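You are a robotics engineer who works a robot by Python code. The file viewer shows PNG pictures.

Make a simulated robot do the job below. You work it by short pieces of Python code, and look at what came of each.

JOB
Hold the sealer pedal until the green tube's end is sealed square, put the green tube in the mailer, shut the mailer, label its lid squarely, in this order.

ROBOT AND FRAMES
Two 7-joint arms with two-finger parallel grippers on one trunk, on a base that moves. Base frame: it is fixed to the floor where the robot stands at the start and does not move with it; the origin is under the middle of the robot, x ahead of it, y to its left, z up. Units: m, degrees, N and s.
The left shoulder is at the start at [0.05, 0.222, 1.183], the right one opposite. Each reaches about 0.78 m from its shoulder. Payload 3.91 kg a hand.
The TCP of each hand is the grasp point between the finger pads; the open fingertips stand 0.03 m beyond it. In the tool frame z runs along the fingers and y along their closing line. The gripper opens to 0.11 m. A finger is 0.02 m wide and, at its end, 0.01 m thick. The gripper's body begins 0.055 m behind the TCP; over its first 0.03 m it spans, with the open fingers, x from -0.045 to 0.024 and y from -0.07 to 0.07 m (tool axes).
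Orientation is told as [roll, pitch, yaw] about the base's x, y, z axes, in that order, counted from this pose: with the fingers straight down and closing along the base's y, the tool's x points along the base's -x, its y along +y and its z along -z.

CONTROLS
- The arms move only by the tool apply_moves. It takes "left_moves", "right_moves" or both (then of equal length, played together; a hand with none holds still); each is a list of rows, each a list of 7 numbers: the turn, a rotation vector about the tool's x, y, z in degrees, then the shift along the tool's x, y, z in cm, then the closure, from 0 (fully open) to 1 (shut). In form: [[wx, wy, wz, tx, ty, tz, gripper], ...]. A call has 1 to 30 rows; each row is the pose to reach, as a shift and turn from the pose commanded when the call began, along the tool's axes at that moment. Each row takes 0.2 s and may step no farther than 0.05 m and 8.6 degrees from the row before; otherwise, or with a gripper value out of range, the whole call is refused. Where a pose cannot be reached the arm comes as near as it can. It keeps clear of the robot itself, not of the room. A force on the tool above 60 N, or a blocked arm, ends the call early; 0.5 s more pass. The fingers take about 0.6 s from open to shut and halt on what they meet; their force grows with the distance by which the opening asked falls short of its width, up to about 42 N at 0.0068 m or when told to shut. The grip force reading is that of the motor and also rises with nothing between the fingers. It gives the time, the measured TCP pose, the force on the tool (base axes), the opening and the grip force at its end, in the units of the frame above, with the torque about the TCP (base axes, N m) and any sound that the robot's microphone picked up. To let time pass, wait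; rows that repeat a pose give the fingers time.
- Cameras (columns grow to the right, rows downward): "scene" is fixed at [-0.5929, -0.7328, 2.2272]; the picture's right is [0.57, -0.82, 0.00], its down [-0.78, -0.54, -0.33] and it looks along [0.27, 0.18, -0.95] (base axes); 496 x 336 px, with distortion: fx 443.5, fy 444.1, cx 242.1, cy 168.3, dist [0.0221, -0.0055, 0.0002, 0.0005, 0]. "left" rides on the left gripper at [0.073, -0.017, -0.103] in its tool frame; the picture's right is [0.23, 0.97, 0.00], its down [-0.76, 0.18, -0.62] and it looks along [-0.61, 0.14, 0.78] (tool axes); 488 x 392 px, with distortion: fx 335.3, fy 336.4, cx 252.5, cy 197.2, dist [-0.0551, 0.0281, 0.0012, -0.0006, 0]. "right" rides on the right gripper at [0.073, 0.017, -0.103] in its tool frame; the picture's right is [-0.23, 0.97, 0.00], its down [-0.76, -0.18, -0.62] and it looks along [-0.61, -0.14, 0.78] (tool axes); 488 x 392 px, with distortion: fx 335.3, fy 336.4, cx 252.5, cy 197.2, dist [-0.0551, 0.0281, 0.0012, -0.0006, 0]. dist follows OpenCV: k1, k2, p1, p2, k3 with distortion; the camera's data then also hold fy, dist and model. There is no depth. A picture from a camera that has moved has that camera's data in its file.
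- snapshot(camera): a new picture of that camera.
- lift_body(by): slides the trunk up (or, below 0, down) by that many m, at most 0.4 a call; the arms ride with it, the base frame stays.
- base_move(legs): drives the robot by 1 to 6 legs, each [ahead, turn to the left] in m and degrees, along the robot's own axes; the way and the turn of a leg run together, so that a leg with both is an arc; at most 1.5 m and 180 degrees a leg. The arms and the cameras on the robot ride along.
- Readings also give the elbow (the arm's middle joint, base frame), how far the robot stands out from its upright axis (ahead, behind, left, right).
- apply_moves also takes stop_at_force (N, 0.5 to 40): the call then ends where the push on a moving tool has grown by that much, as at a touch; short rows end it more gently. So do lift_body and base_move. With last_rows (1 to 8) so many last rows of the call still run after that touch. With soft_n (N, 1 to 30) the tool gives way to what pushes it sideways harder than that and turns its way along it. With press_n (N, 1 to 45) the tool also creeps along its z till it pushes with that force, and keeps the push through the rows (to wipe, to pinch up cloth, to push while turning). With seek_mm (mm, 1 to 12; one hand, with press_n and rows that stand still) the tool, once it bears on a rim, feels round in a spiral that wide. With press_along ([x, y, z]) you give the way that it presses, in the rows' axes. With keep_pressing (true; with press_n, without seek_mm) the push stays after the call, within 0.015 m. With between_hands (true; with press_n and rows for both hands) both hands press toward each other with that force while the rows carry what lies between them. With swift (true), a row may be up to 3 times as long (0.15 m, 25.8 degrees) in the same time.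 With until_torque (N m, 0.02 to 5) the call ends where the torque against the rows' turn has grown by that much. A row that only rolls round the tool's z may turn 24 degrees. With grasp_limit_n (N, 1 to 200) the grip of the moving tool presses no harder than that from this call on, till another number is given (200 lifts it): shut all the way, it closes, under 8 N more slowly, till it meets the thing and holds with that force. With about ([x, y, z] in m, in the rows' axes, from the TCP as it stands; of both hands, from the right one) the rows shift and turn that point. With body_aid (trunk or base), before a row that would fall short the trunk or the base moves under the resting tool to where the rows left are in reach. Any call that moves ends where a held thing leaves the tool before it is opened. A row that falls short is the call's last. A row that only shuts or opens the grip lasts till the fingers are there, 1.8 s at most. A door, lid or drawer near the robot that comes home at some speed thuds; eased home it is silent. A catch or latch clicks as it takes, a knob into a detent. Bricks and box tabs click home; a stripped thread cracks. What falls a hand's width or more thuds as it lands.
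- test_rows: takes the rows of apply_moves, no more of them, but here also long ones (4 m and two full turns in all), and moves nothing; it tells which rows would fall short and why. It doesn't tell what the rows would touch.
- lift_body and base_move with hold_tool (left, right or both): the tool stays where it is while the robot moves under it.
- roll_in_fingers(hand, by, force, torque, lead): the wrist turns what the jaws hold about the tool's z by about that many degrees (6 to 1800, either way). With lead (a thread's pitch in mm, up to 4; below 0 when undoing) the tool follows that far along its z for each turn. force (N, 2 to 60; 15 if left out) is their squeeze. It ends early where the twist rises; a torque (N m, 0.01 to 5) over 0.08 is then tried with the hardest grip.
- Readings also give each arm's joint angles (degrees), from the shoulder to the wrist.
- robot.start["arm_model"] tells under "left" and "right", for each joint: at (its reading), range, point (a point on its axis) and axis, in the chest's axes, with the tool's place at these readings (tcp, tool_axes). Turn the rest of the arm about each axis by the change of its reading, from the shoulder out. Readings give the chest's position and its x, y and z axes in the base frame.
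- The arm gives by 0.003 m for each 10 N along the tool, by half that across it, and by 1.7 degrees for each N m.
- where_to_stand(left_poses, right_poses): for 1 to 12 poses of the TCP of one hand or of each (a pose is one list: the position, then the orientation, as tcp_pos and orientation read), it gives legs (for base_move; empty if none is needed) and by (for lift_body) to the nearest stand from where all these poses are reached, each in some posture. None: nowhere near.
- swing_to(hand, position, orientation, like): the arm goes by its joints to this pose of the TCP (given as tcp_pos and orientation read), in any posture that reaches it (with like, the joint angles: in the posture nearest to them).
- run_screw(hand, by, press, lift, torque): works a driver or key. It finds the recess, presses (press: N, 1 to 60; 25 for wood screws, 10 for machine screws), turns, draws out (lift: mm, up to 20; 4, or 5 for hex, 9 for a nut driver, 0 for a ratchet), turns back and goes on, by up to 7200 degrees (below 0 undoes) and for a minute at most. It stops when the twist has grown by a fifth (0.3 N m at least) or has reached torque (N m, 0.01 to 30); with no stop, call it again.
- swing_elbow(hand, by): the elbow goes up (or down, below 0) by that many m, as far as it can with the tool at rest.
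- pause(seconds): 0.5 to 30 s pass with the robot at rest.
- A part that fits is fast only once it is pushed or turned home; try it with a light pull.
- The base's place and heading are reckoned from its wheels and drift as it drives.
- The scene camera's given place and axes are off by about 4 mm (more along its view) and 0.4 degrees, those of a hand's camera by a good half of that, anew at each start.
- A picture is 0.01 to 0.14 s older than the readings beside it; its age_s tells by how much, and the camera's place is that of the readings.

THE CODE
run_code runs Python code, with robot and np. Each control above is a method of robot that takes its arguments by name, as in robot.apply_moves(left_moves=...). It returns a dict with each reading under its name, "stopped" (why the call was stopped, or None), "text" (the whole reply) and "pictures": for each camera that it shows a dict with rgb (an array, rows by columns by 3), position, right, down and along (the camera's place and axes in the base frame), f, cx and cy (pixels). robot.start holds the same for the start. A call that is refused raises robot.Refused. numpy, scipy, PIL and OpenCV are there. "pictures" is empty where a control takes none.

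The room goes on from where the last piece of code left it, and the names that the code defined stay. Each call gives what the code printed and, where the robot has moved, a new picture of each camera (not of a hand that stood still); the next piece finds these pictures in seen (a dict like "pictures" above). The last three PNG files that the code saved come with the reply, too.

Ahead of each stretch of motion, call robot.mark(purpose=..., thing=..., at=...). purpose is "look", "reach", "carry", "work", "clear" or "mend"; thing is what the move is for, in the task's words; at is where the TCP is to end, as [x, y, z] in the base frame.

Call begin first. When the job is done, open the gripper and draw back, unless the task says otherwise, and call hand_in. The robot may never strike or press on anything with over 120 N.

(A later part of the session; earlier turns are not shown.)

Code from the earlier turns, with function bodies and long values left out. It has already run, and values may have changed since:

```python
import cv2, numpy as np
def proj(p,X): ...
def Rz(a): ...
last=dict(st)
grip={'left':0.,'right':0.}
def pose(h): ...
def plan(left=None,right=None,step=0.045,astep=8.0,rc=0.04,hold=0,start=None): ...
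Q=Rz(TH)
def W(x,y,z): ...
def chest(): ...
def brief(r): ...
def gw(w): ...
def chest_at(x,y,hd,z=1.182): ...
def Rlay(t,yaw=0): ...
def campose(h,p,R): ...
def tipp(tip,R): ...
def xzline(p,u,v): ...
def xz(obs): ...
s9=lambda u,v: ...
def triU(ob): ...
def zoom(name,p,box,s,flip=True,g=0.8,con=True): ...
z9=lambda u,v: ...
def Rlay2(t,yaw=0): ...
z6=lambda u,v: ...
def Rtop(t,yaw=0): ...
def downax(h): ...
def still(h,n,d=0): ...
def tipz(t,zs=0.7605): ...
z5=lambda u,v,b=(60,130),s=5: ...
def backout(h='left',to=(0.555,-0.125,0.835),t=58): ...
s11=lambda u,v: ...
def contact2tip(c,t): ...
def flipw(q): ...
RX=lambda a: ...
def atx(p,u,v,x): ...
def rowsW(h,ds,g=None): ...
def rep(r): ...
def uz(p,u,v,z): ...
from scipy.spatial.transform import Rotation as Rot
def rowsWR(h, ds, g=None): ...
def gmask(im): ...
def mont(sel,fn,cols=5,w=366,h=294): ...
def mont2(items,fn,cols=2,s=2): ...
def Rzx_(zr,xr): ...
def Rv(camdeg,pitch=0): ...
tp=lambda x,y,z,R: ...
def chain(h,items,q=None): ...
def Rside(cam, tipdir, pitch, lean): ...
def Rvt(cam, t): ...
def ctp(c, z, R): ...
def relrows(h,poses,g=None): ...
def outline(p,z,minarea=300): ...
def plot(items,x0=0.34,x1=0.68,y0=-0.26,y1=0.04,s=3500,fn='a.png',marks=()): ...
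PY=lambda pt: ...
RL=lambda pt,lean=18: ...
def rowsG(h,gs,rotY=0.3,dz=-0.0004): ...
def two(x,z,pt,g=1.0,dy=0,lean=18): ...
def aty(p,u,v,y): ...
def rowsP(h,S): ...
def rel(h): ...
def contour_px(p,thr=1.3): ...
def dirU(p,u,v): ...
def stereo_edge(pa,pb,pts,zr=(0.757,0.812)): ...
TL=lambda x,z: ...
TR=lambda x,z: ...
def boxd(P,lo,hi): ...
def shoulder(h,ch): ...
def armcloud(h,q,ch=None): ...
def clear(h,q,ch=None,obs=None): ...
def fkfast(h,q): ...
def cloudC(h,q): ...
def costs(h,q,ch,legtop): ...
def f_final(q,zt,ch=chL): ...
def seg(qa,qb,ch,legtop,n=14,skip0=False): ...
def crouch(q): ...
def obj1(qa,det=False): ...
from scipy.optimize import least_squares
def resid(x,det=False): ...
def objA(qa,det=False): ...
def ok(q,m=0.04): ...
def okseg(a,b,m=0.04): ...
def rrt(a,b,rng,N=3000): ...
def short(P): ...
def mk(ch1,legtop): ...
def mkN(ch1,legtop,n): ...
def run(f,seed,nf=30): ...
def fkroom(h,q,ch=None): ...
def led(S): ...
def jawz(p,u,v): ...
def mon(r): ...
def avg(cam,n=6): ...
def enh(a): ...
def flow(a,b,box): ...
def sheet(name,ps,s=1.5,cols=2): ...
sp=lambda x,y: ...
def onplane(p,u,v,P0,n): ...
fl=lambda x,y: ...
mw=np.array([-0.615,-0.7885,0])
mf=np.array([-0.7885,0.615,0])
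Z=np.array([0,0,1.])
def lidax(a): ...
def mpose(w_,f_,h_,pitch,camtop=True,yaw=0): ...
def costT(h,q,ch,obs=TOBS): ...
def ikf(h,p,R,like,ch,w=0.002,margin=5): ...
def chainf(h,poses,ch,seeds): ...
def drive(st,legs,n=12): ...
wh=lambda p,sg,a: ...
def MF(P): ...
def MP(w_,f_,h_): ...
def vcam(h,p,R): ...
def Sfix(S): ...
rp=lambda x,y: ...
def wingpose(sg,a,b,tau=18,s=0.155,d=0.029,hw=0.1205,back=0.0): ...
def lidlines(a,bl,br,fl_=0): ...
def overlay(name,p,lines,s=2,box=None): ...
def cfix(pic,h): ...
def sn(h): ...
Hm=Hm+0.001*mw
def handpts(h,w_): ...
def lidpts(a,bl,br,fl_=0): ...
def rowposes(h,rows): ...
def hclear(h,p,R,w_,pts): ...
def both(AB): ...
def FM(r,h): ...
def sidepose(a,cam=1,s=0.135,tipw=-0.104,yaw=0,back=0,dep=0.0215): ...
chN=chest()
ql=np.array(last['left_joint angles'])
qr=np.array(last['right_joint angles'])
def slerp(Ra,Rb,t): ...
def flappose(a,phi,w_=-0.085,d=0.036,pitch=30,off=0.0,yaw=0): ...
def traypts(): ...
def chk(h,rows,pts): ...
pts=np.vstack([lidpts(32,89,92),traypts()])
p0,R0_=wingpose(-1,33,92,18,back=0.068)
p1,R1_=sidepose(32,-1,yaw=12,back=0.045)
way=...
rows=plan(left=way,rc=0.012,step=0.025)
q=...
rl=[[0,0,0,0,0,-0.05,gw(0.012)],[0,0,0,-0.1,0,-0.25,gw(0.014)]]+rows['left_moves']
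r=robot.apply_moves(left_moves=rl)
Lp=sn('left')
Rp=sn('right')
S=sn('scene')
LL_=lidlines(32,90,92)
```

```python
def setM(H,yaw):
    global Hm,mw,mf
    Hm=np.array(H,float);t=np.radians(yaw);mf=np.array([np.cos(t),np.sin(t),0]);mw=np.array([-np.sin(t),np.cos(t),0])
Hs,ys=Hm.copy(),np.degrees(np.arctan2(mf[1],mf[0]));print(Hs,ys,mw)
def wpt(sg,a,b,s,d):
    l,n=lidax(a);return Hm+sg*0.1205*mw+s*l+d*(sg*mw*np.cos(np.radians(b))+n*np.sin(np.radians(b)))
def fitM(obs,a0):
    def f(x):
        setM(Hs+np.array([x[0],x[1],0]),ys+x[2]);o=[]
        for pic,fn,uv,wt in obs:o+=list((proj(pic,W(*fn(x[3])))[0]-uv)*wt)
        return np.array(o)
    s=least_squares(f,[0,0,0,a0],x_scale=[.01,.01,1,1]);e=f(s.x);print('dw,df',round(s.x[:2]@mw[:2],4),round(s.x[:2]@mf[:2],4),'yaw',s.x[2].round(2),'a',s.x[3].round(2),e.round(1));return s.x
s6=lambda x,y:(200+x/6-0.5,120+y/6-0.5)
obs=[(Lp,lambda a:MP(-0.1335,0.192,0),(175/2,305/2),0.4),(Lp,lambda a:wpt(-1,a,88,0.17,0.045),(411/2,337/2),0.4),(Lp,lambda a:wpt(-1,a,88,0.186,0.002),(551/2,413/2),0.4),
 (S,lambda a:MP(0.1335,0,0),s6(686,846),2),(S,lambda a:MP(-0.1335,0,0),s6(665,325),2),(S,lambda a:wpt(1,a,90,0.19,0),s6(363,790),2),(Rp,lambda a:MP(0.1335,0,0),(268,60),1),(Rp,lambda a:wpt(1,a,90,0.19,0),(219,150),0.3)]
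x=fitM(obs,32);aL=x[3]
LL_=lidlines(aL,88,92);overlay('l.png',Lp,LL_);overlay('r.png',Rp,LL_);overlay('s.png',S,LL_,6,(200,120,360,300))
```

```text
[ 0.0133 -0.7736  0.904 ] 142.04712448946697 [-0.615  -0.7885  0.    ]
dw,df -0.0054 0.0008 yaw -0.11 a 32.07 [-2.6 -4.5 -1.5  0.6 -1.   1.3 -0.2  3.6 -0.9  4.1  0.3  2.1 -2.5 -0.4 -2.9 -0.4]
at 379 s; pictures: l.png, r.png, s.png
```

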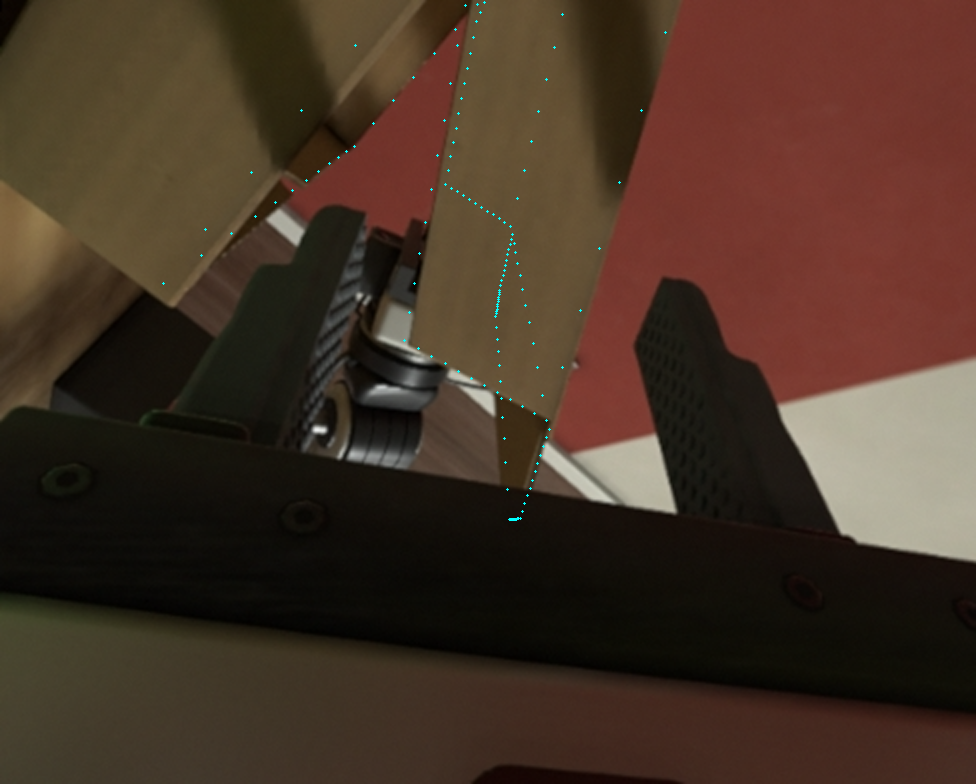

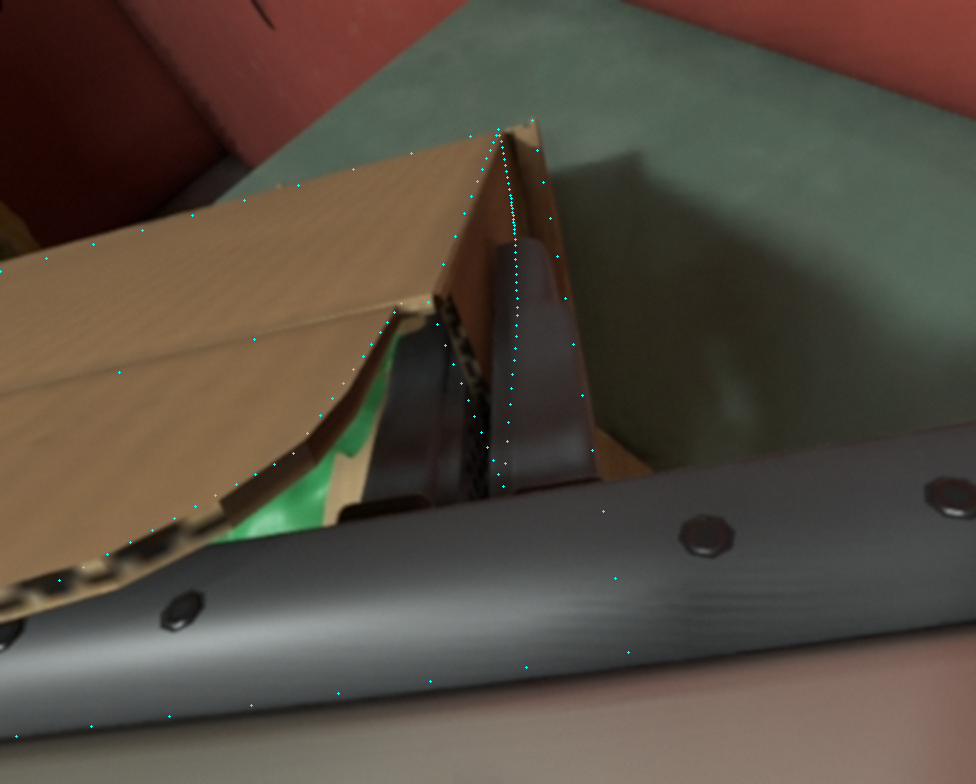

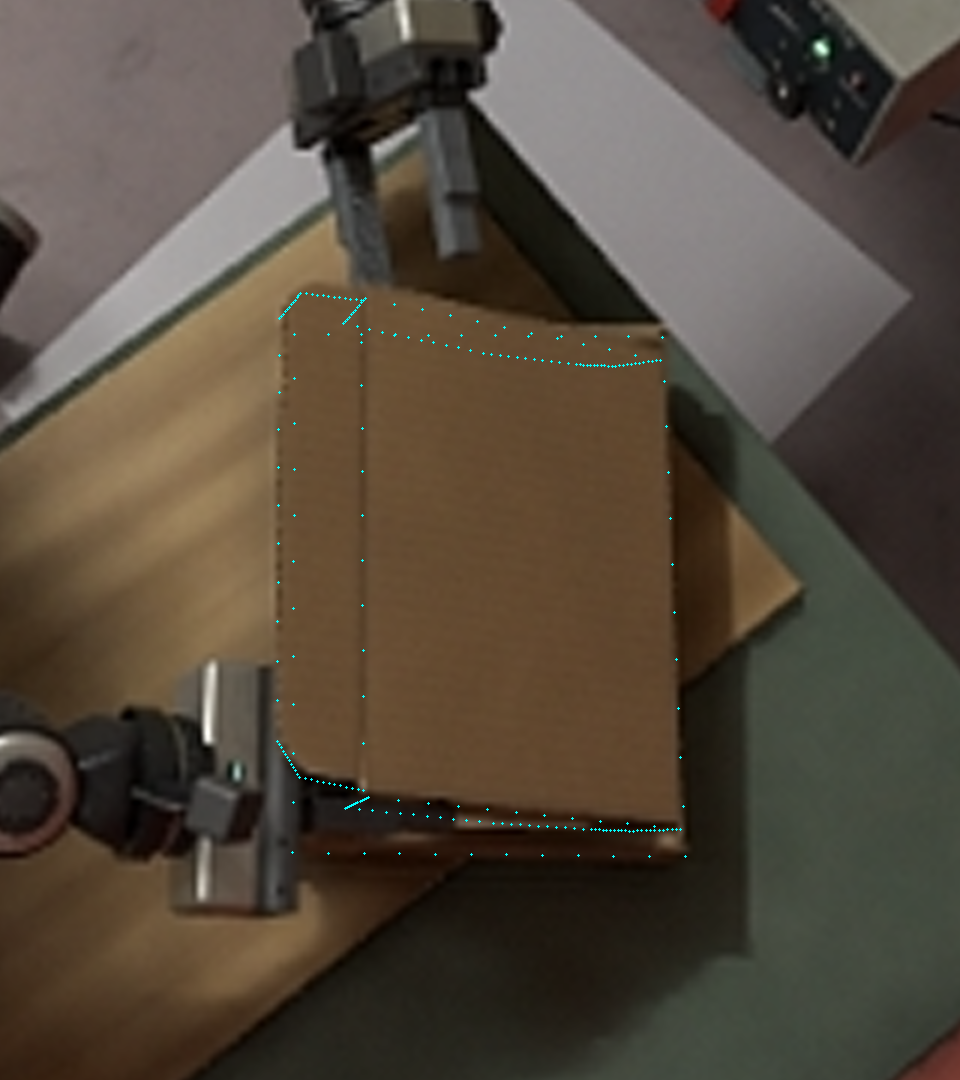

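```python
S_=[(*sidepose(aL,-1,yaw=12,back=bk,dep=0.0205,tipw=-0.103),g) for bk,g in[(0.028,gw(0.064)),(0.014,gw(0.062)),(0.004,gw(0.06)),(0,gw(0.058)),(0,1.0)]]
rr=rowsP('left',S_);print(robot.test_rows(left_moves=rr)['text'])
r=robot.apply_moves(left_moves=rr,grasp_limit_n=15);grip['left']=1.0;rep(r);print(r['left_grasp_force'],FM(r,'left'),FM(r,'right'),r['left_joint angles'])
Lp=sn('left');overlay('l.png',Lp,lidlines(aL,88,92))
```

```text
every row is in reach
left tip [-0.0191 -0.6121  0.9574] F [-0.4  0.2  0.1] T [0.06 0.02 0.  ] w 0.0445
right tip [-0.1525 -0.7905  0.9545] F [0.6 0.1 2.7] T [-0.19 -0.13  0.03] w 0.0023
t 381.7 None
12.4 [0.1 0.4 0.1] [-0.4 -0.4  2.7] [42.7, 53.6, -66.7, 110.3, -132.4, 0.4, 133.1]
at 382 s; pictures: scene, left, l.png
```

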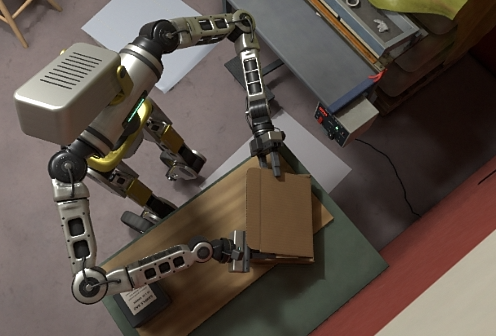

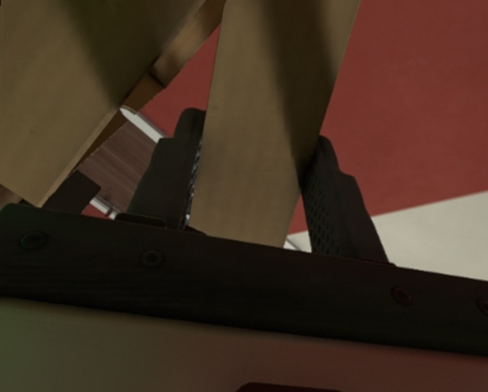

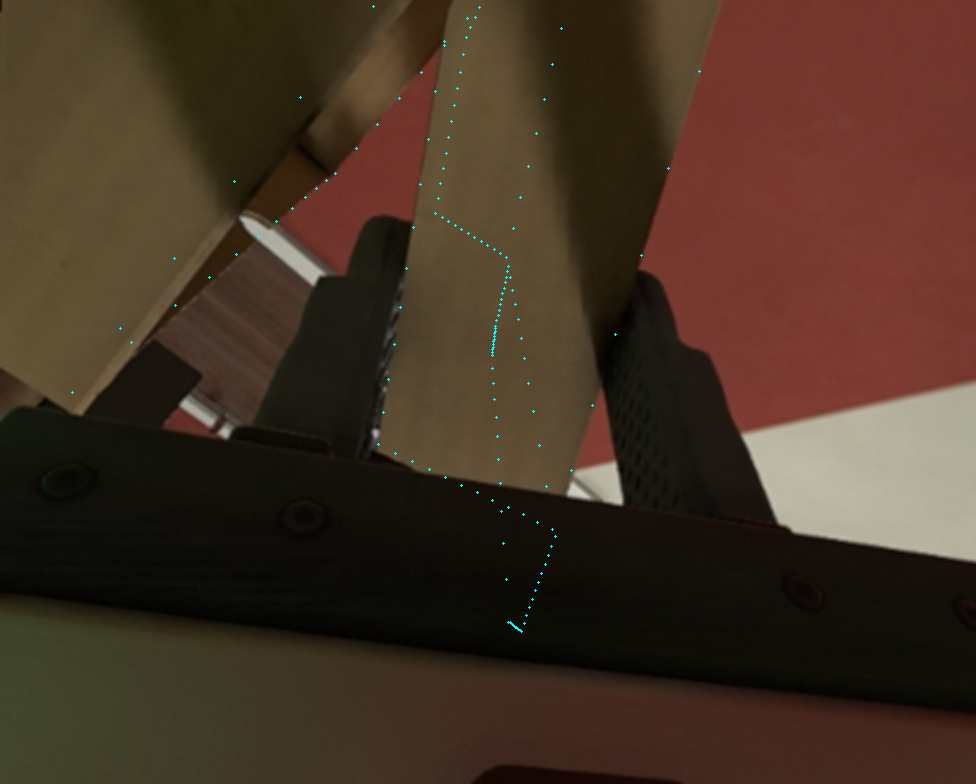

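```python
p,R=pose('right');zr=R[:,2];l_,n_=lidax(aL)
pF,RF=flappose(aL,0,pitch=65,yaw=12,off=0.018)
R3=slerp(R,RF,0.55);p3=W(*(Hm+0.04*mw+0.272*l_-0.02*n_))-0.03*R3[:,2]
way=[(p-0.02*zr,R,gw(0.018)),(p-0.07*zr,R,gw(0.018)),(p-0.138*zr+W(*(-0.012*mw)),slerp(R,RF,0.12),gw(0.01)),(p3,R3,1.0),(pF+W(*(0.03*mw-0.02*n_+0.01*l_)),RF,1.0),(pF,RF,1.0)]
rows=plan(right=way,rc=0.02,step=0.03);rr=[[0,0,0,0,0,-0.05,gw(0.012)],[0,0,0,0,0,-0.25,gw(0.014)]]+rows['right_moves']
t=robot.test_rows(right_moves=rr)['text'];print(len(rr),t);pts=np.vstack([lidpts(aL,89,89),traypts()]);chk('right',rr,pts)
pl,Rl=pose('left');lp=(pl+handpts('left',0.0445)@Rl.T)@Q;chk('right',rr,lp)
PH=[(0,65,.036),(12,63,.036),(24,61,.036),(36,58,.036),(48,55,.036),(60,52,.036),(72,49,.036),(84,46,.035),(96,43,.034),(108,41,.033),(120,40,.032),(130,39,.032),(140,38,.032)]
print([round(float(hclear('right',*flappose(aL,ph,pitch=pt,d=d,yaw=12),0,lp)),3) for ph,pt,d in PH])
```

```text
17 every row is in reach
right [0.006, 0.007, 0.005, 0.009, 0.016, 0.03, 0.037, 0.039, 0.03, 0.033, 0.035, 0.031, 0.03, 0.033, 0.032, 0.024, 0.02] minz 0.941
right [0.163, 0.164, 0.168, 0.179, 0.196, 0.212, 0.22, 0.218, 0.205, 0.192, 0.177, 0.154, 0.131, 0.111, 0.092, 0.08, 0.075] minz 0.941
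[0.072, 0.072, 0.07, 0.071, 0.068, 0.064, 0.059, 0.054, 0.048, 0.042, 0.038, 0.033, 0.028]
at 382 s; pictures: scene
```

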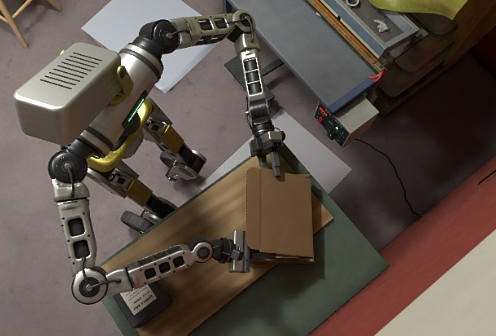

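```python
robot.mark(purpose='reach',thing='mailer front flap',at=[float(v) for v in pF])
r=robot.apply_moves(right_moves=rr);grip['right']=1.0;rep(r);brief(r);print(FM(r,'left'))
Lp=sn('left');Rp=sn('right');S=sn('scene');LL_=lidlines(aL,88,88);overlay('l.png',Lp,LL_);overlay('r.png',Rp,LL_);overlay('s.png',S,LL_,6,(200,120,360,300))
```

```text
left tip [-0.019  -0.6119  0.9572] F [-0.6  1.   0.4] T [-0.03  0.17 -0.05] w 0.0446
right tip [-0.064  -0.6007  1.044 ] F [-0.7 -0.8 -0.6] T [-0.01 -0.01  0.03] w 0.0
t 385.7 None
t 385.7 stopped: None
left U [-0.005  -0.5856  0.9605] ori [ 82.7 -31.5 155.8] F [-0.6  1.   0.4] w 0.0446 g 12.7 q [42.9, 53.8, -67.1, 110.2, -132.1, -0.2, 133.3]
right U [-0.0752 -0.5952  1.0713] ori [  0.1  24.6 153.8] F [-0.7 -0.8 -0.6] w 0.0 g 0.0 q [90.3, 19.4, -74.3, 99.0, -103.0, 86.6, 39.2]
   stops so far: 1
[-0.4  1.1  0.4]
at 386 s; pictures: scene, right, l.png, r.png, s.png
```

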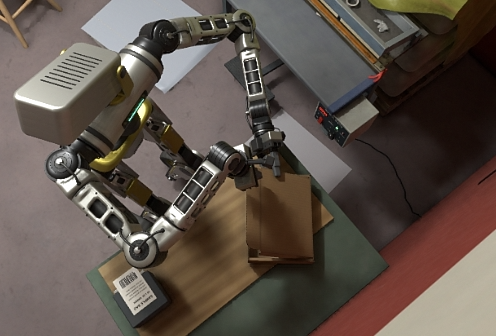

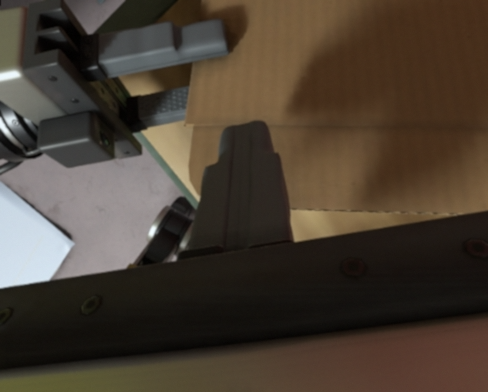

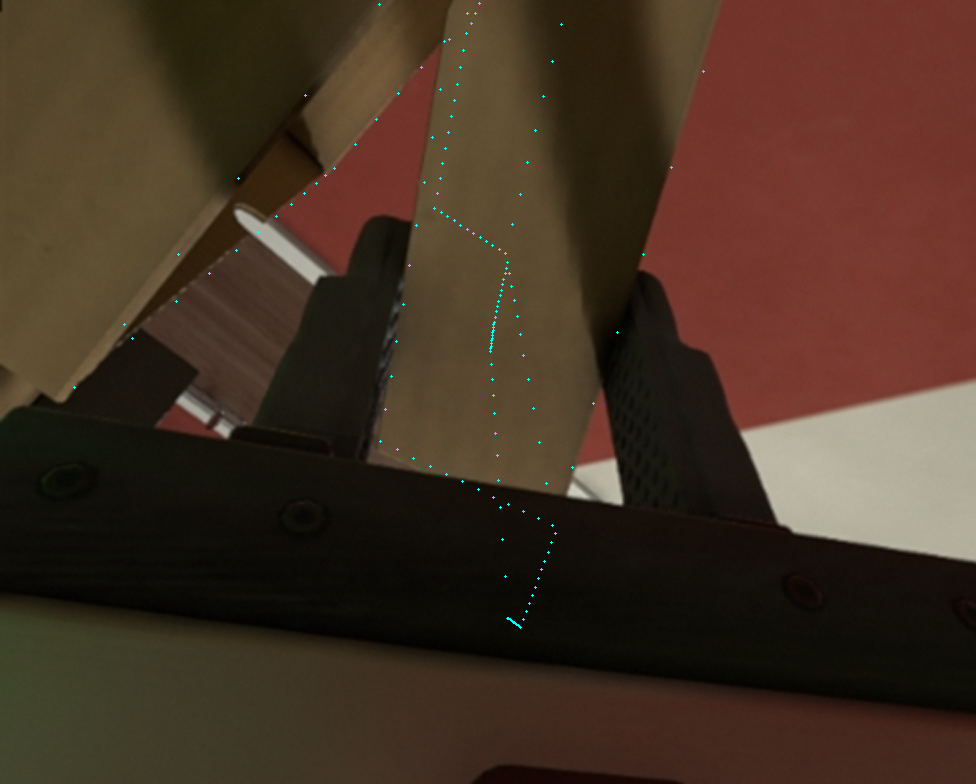

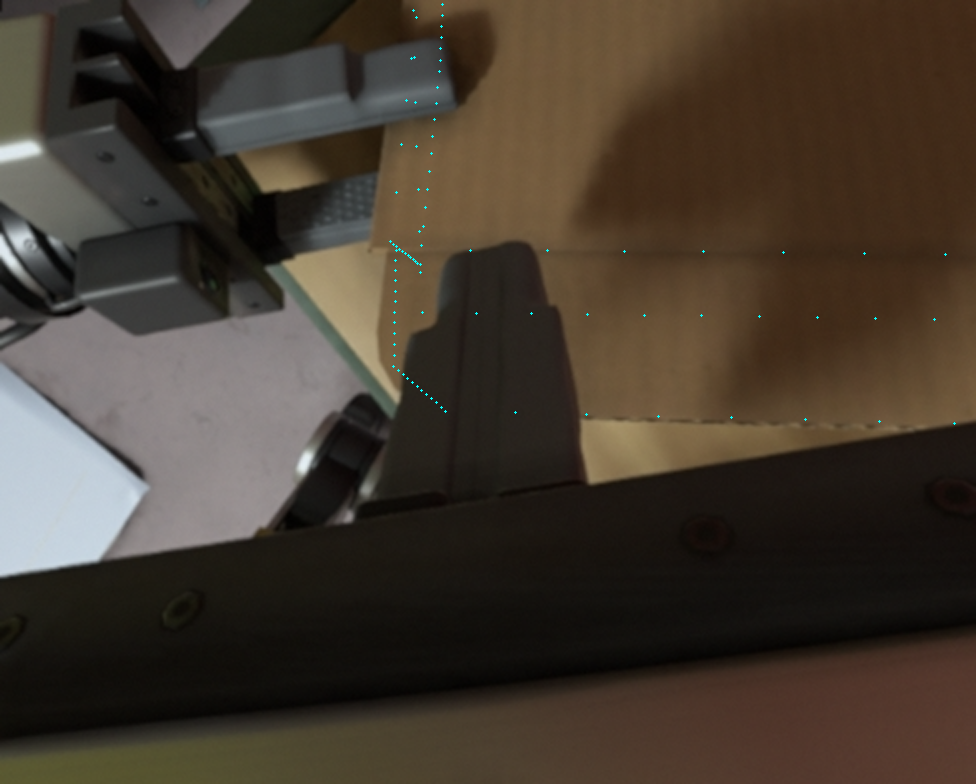

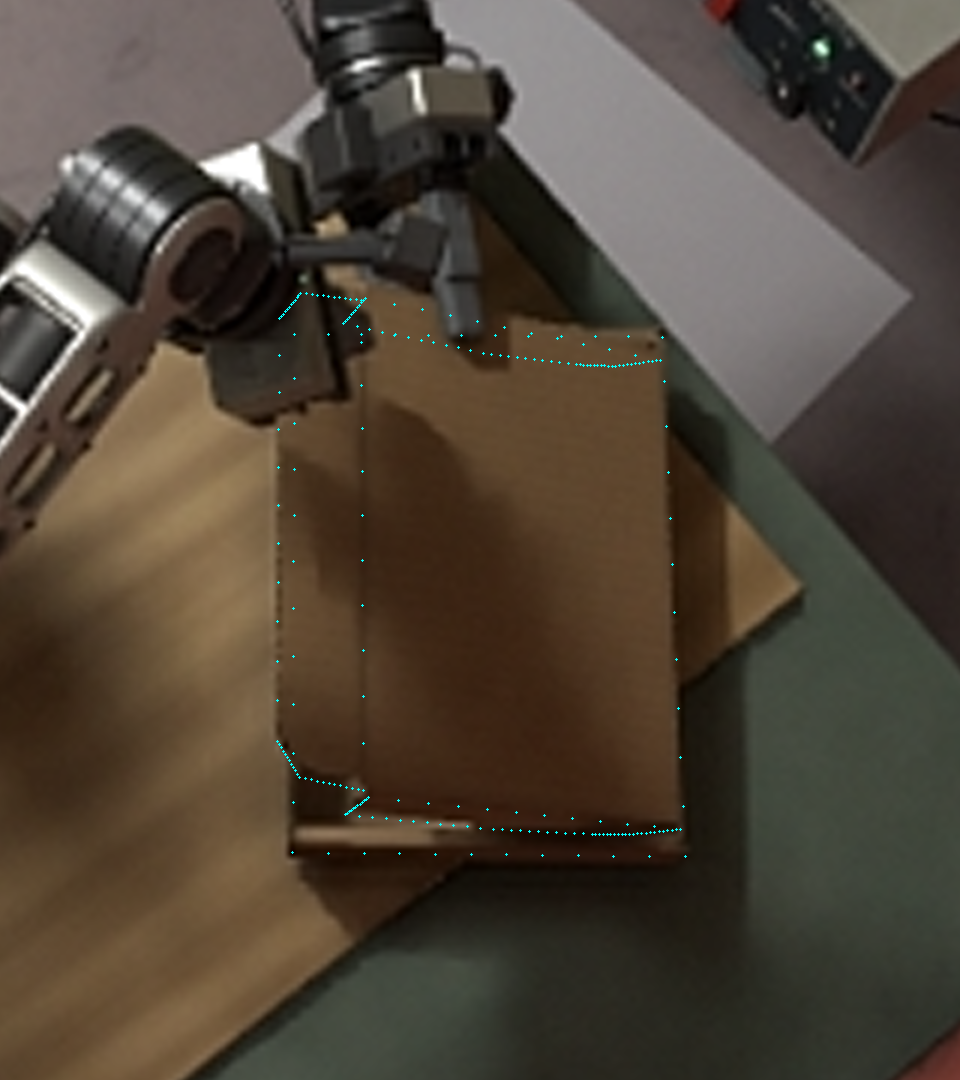

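```python
def fl(ph,pt,d,off=0): return (*flappose(aL,ph,w_=-0.086,pitch=pt,d=d,yaw=12,off=off),1.0)
rr=rowsP('right',[fl(0,65,.036,0.008)]+[fl(*x) for x in PH[:8]])
rows=dict(right_moves=rr,left_moves=[[0,0,0,0,0,0,1.0]]*len(rr));print(robot.test_rows(**rows)['text'])
robot.mark(purpose='work',thing='mailer front flap',at=[float(v) for v in fl(*PH[-1])[0]])
r=robot.apply_moves(**rows,grasp_limit_n=22);rep(r);print(FM(r,'left'),FM(r,'right'),r['left_grasp_force'])
Lp=sn('left');Rp=sn('right');S=sn('scene');LL_=lidlines(aL,88,88,84);overlay('l.png',Lp,LL_);overlay('r.png',Rp,LL_);overlay('s.png',S,LL_,6,(200,120,360,300))
```

```text
every row is in reach
left tip [-0.0188 -0.6127  0.9566] F [ 0.2  0.2 -1.6] T [-0.22 -0.37 -0.06] w 0.0448
right tip [-0.079  -0.5769  0.9763] F [-0.5 -0.1  8.9] T [-0.17 -0.1  -0.02] w 0.0
t 387.9 None
[-0.2 -0.  -1.6] [0.4 0.4 8.9] 20.0
at 388 s; pictures: scene, right, l.png, r.png, s.png
```

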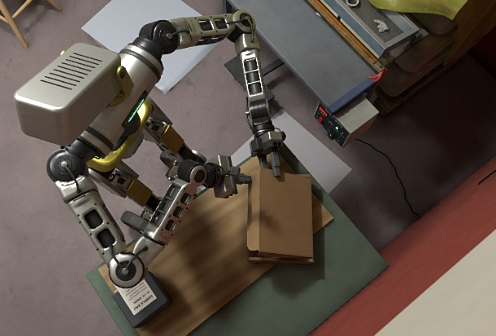

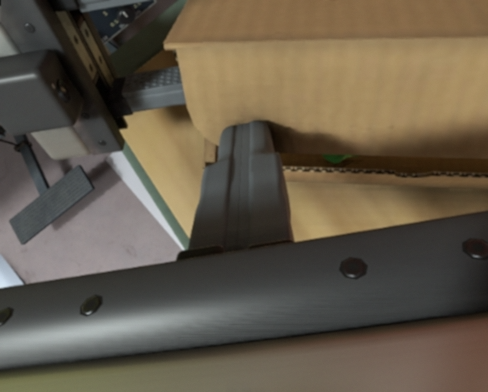

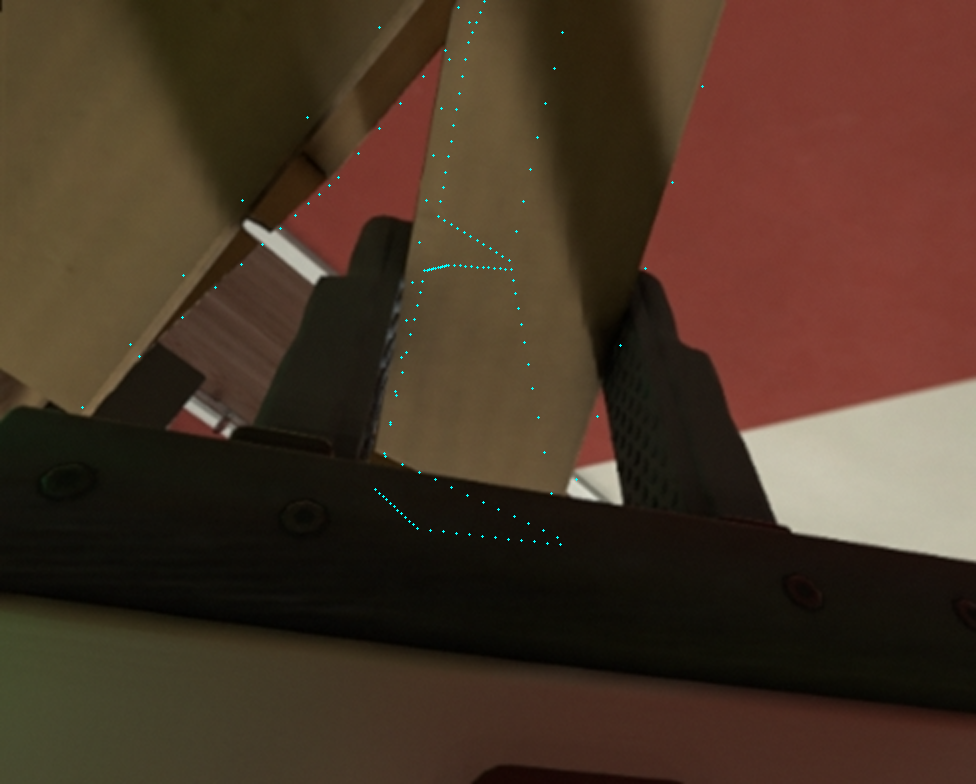

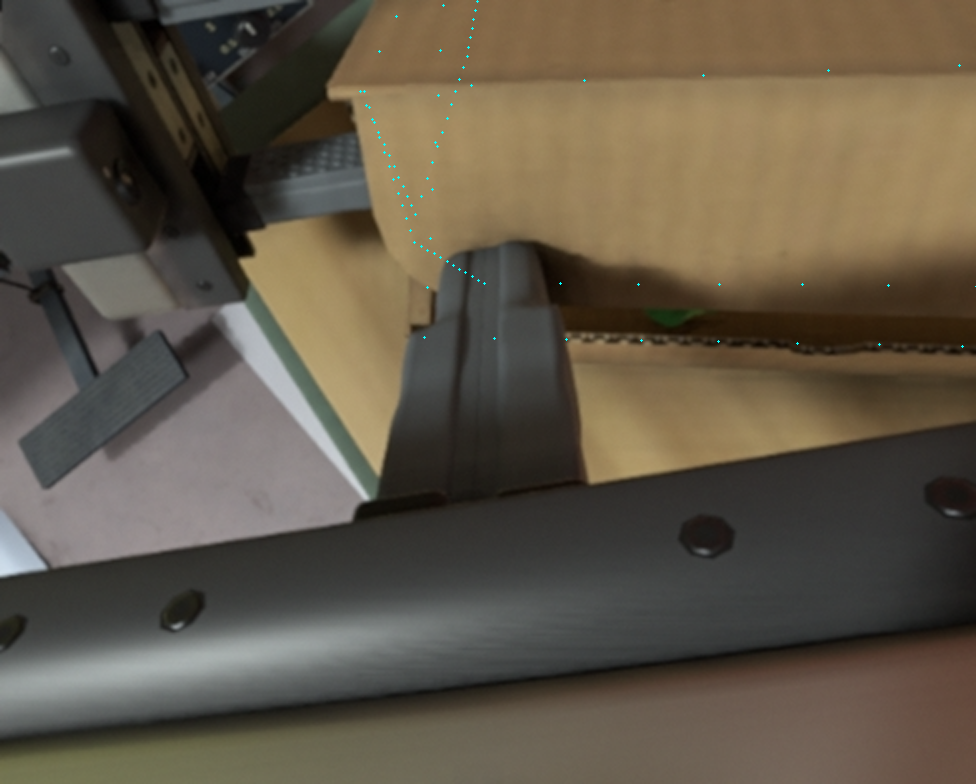

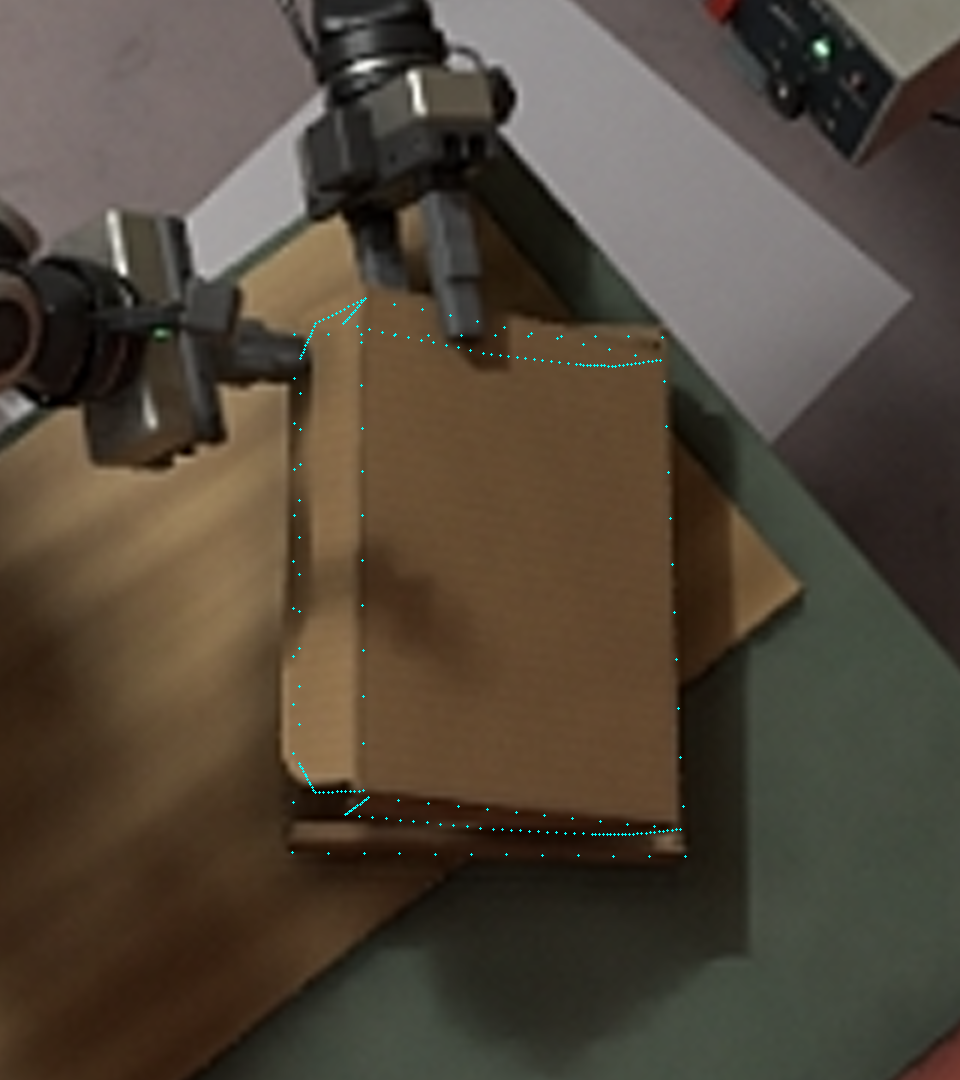

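```python
PH2=[(96,43,.033),(108,41,.032),(120,40,.031),(130,39,.031),(140,38,.031),(148,38,.031)]
rr=rowsP('right',[fl(*x) for x in PH2]);t=robot.test_rows(right_moves=rr)['text'];print(t)
print([round(float(hclear('right',*fl(*x)[:2],0,lp)),3) for x in PH2])
r=robot.apply_moves(right_moves=rr[:4]);rep(r);print(FM(r,'left'),FM(r,'right'),r['left_grasp_force'])
if np.linalg.norm(FM(r,'right'))<14:
    r=robot.apply_moves(right_moves=rowsP('right',[fl(*x) for x in PH2[4:]]));rep(r);print(FM(r,'left'),FM(r,'right'),r['left_grasp_force']);ph=140
else: ph=125
Lp=sn('left');Rp=sn('right');S=sn('scene');LL_=lidlines(aL,88,88,ph);overlay('l.png',Lp,LL_);overlay('r.png',Rp,LL_);overlay('s.png',S,LL_,6,(200,120,360,300))
```

```text
every row is in reach
[0.048, 0.042, 0.038, 0.033, 0.029, 0.027]
left tip [-0.0162 -0.6121  0.958 ] F [ 4.5 -3.9 -0.3] T [ 0.06 -0.1   0.15] w 0.0448
right tip [-0.0609 -0.592   0.9663] F [-4.6  2.7  7.2] T [-0.1  -0.08  0.  ] w 0.0
t 389.1 None
[ 0.3 -6.  -0.3] [0.7 5.3 7.2] 20.2
left tip [-0.0149 -0.6137  0.9592] F [ 4.4 -3.9 -0.5] T [0.07 0.12 0.23] w 0.0448
right tip [-0.05   -0.601   0.9653] F [-4.   4.   2.3] T [0.01 0.   0.  ] w 0.0
t 389.9 None
[ 0.4 -5.9 -0.5] [-0.7  5.6  2.3] 19.9
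at 390 s; pictures: scene, right, l.png, r.png, s.png
```

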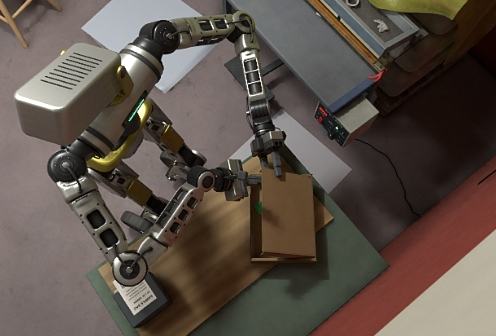

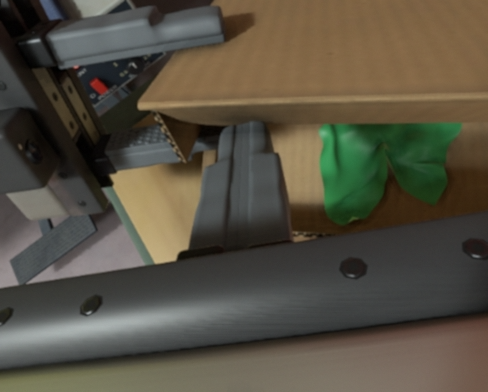

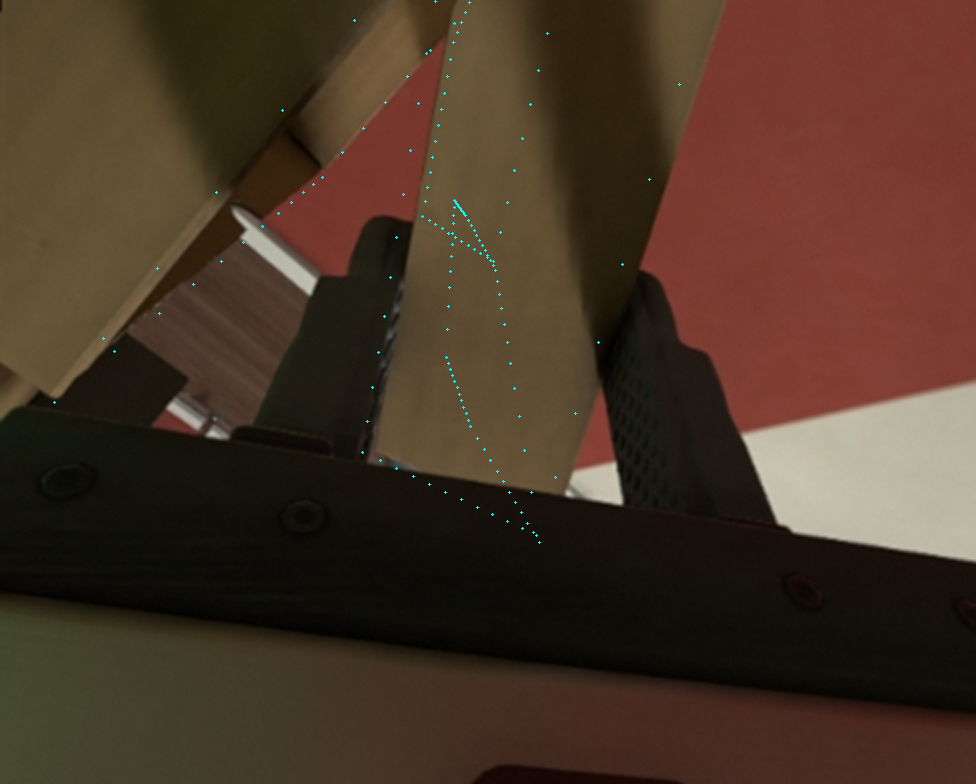

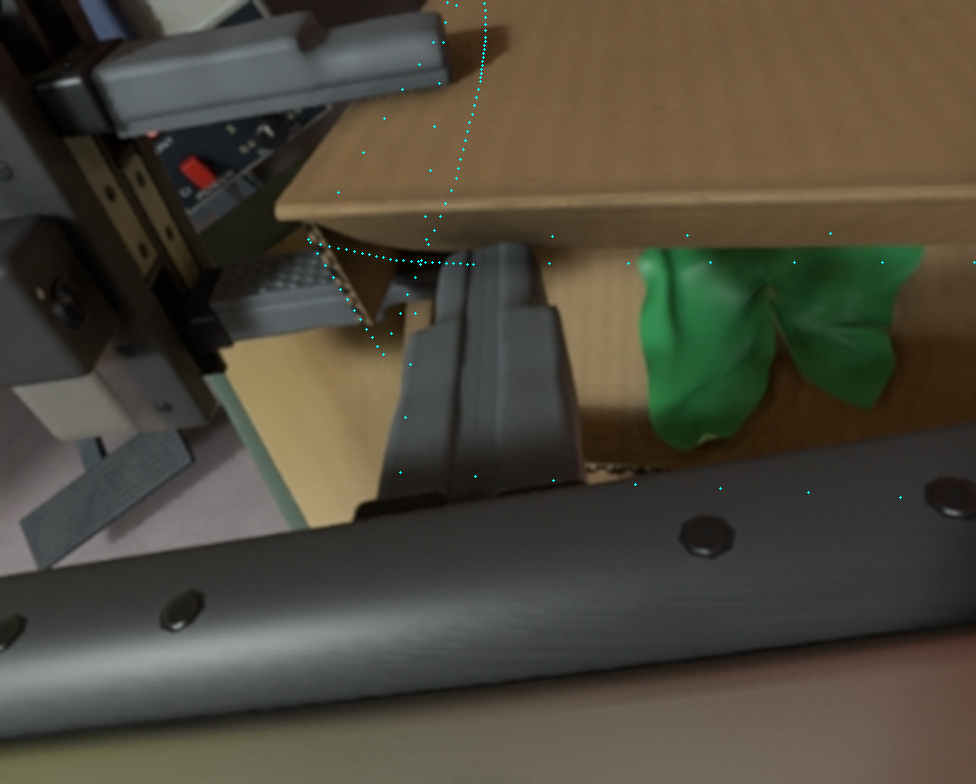

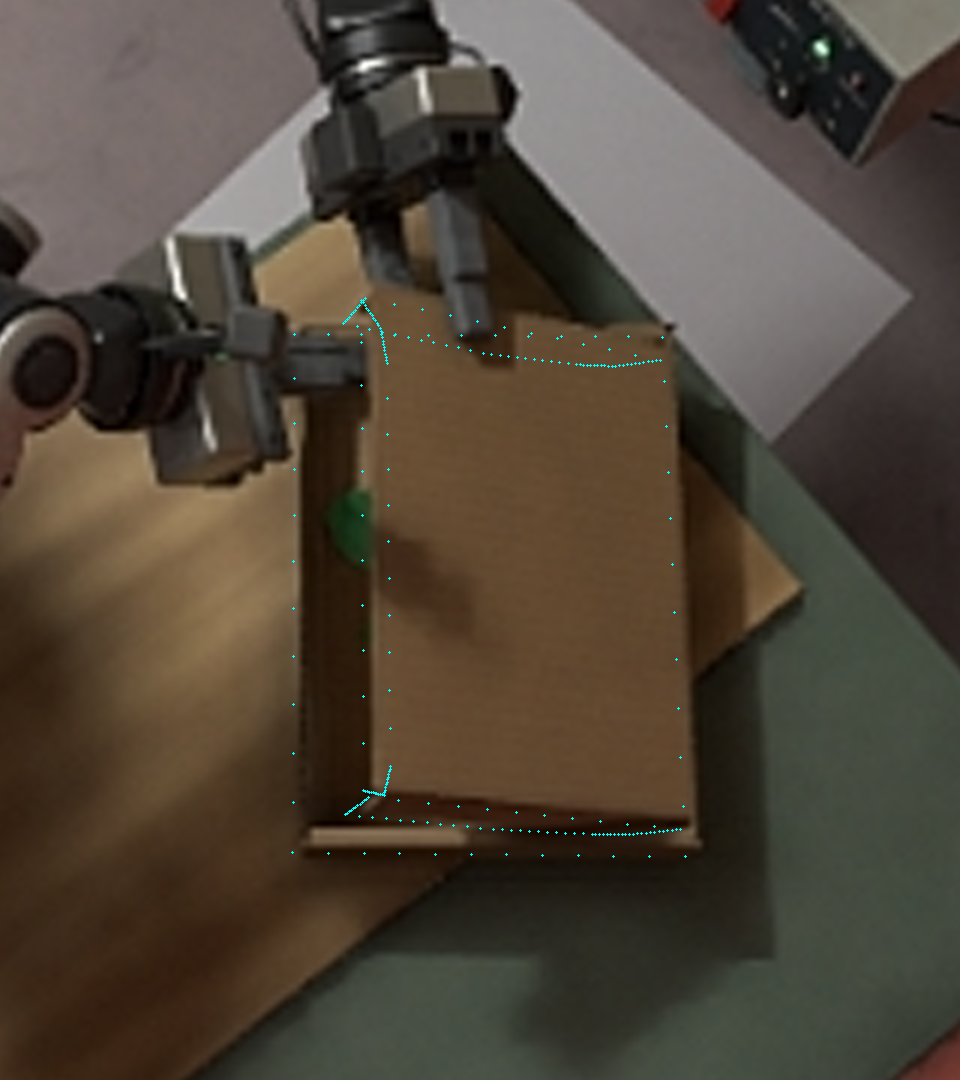

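```python
r=robot.apply_moves(right_moves=rowsP('right',[fl(135,38,.031),fl(122,38,.031),fl(110,39,.031),fl(100,40,.031)]));rep(r);print(FM(r,'left'),FM(r,'right'))
Lp=sn('left');Rp=sn('right');S=sn('scene');LL_=lidlines(aL,88,88,100);overlay('r.png',Rp,LL_);overlay('s.png',S,LL_,6,(200,120,360,300))
```

```text
left tip [-0.0176 -0.6139  0.9615] F [ 1.9 -3.   1.4] T [0.09 0.04 0.16] w 0.0448
right tip [-0.0704 -0.5861  0.9698] F [-1.9  1.2  0.3] T [-0.01 -0.    0.02] w 0.0
t 391.1 None
[ 1.2 -3.3  1.4] [0.2 2.2 0.3]
at 391 s; pictures: scene, right, r.png, s.png
```

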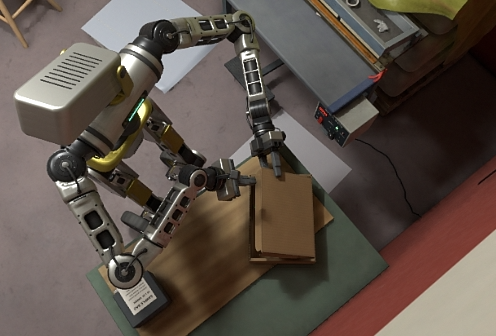

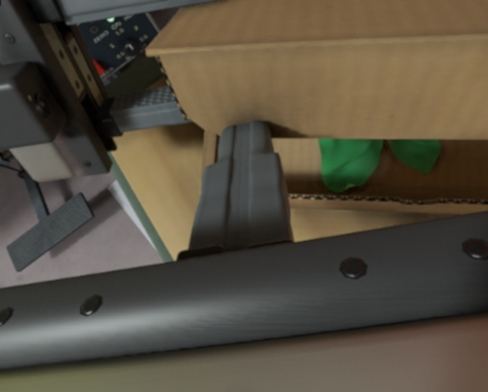

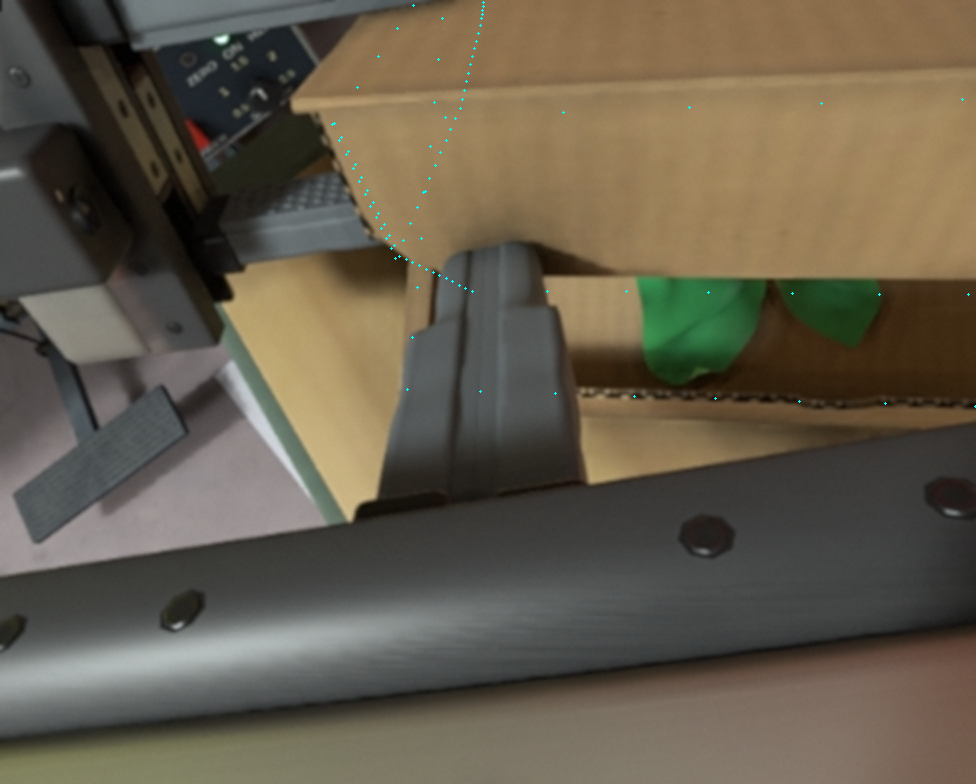

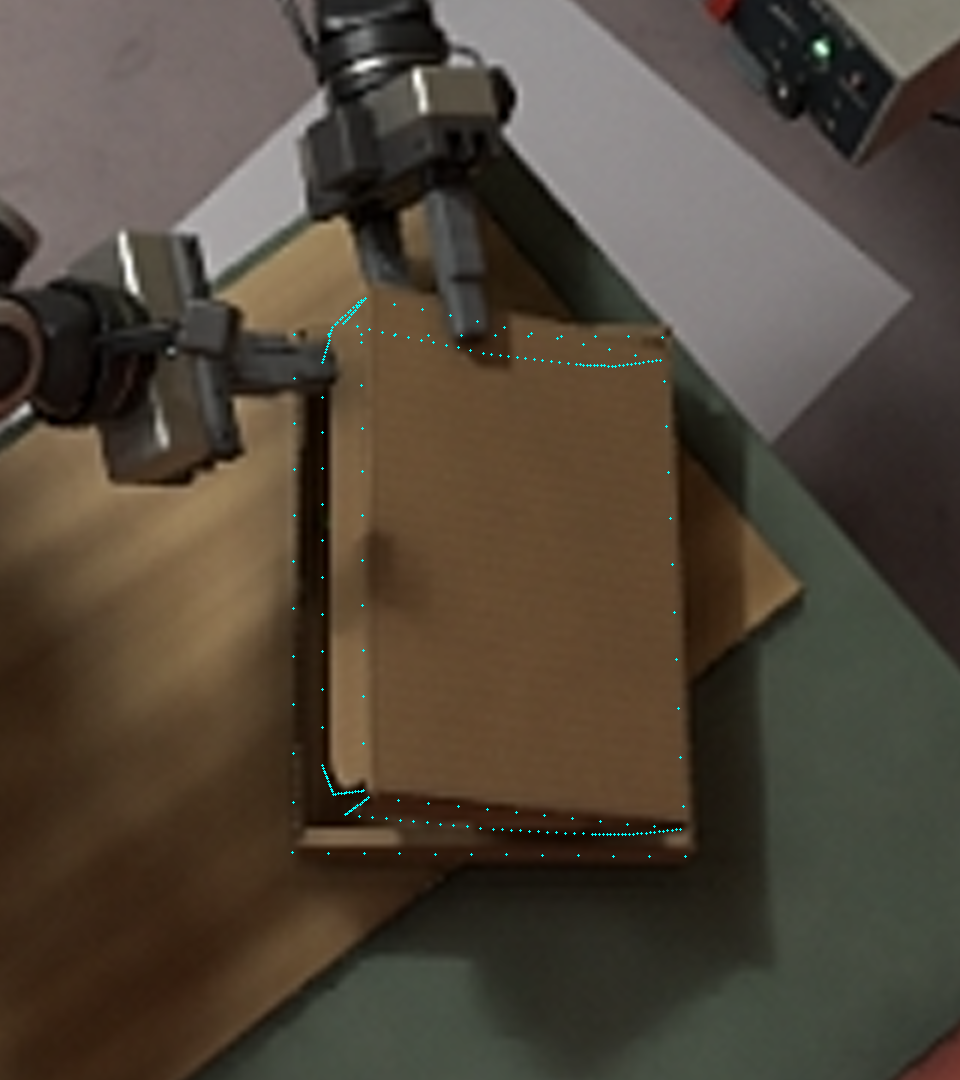

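```python
def vpose(a,u,gam,W_,w_=-0.04,gap=0.0,back=0.0,sh=0.0):
    l,n=lidax(a);g=np.radians(gam);z=-l*np.cos(g)+n*np.sin(g);c=l*np.sin(g)+n*np.cos(g)
    return W(*(Hm+w_*mw+(0.19-u)*l-(0.0015+gap)*n+W_/2*c-(0.03+back)*z-sh*mf)),Rzx_(z,-mw),gw(W_)
Hs,ys=Hm.copy(),np.degrees(np.arctan2(mf[1],mf[0]));Hm=Hm-0.002*mf;aL=33.5
chN=chest();q=np.array(last['right_joint angles'])
for args in [(aL,0.018,47,0.0355),(25,0.018,38,0.032),(17,0.018,29,0.029),(9,0.018,29,0.029),(3,0.018,65,0.01)]:
    q,e=ikf('right',*vpose(*args)[:2],q,chN);print(args,q.round(0),round(e,2),np.round(costT('right',q,chN),3))
p,R=pose('right');pV,RV,gV=vpose(aL,0.018,47,0.0355,back=0.025)
way=[(p+W(*(0.02*mf+0.008*Z)),R,1.0),(0.5*(p+pV)+W(*(0.035*mf+0.012*Z)),slerp(R,RV,0.55),gw(0.02)),(pV,RV,gV)]
rows=plan(right=way,rc=0.012,step=0.025);rr=rows['right_moves'];print(len(rr),robot.test_rows(**rows)['text'])
pl,Rl=pose('left');lp=(pl+handpts('left',0.0445)@Rl.T)@Q
chk('right',rr,np.vstack([lidpts(aL,88,88,73),traypts()]));chk('right',rr,lp)
```

```text
(33.5, 0.018, 47, 0.0355) [ 90.  15. -79.  82. -98.  93. -51.] 0.0 [0.173 0.086]
(25, 0.018, 38, 0.032) [  83.   26.  -80.  104. -115.   81.  -40.] 0.0 [0.133 0.107]
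(17, 0.018, 29, 0.029) [  73.   33.  -83.  117. -141.   70.  -29.] 0.0 [0.091 0.119]
(9, 0.018, 29, 0.029) [  66.   36.  -85.  120. -158.   65.  -24.] 0.0 [0.061 0.122]
(3, 0.018, 65, 0.01) [  74.   24.  -78.  100. -120.   82.  -43.] 0.0 [0.089 0.1  ]
14 every row is in reach
right [0.005, 0.009, 0.01, 0.013, 0.014, 0.018, 0.021, 0.023, 0.019, 0.014, 0.011, 0.013, 0.017, 0.02] minz 0.966
right [0.053, 0.066, 0.069, 0.073, 0.076, 0.079, 0.08, 0.081, 0.075, 0.071, 0.066, 0.064, 0.063, 0.063] minz 0.966
at 391 s; pictures: scene
```

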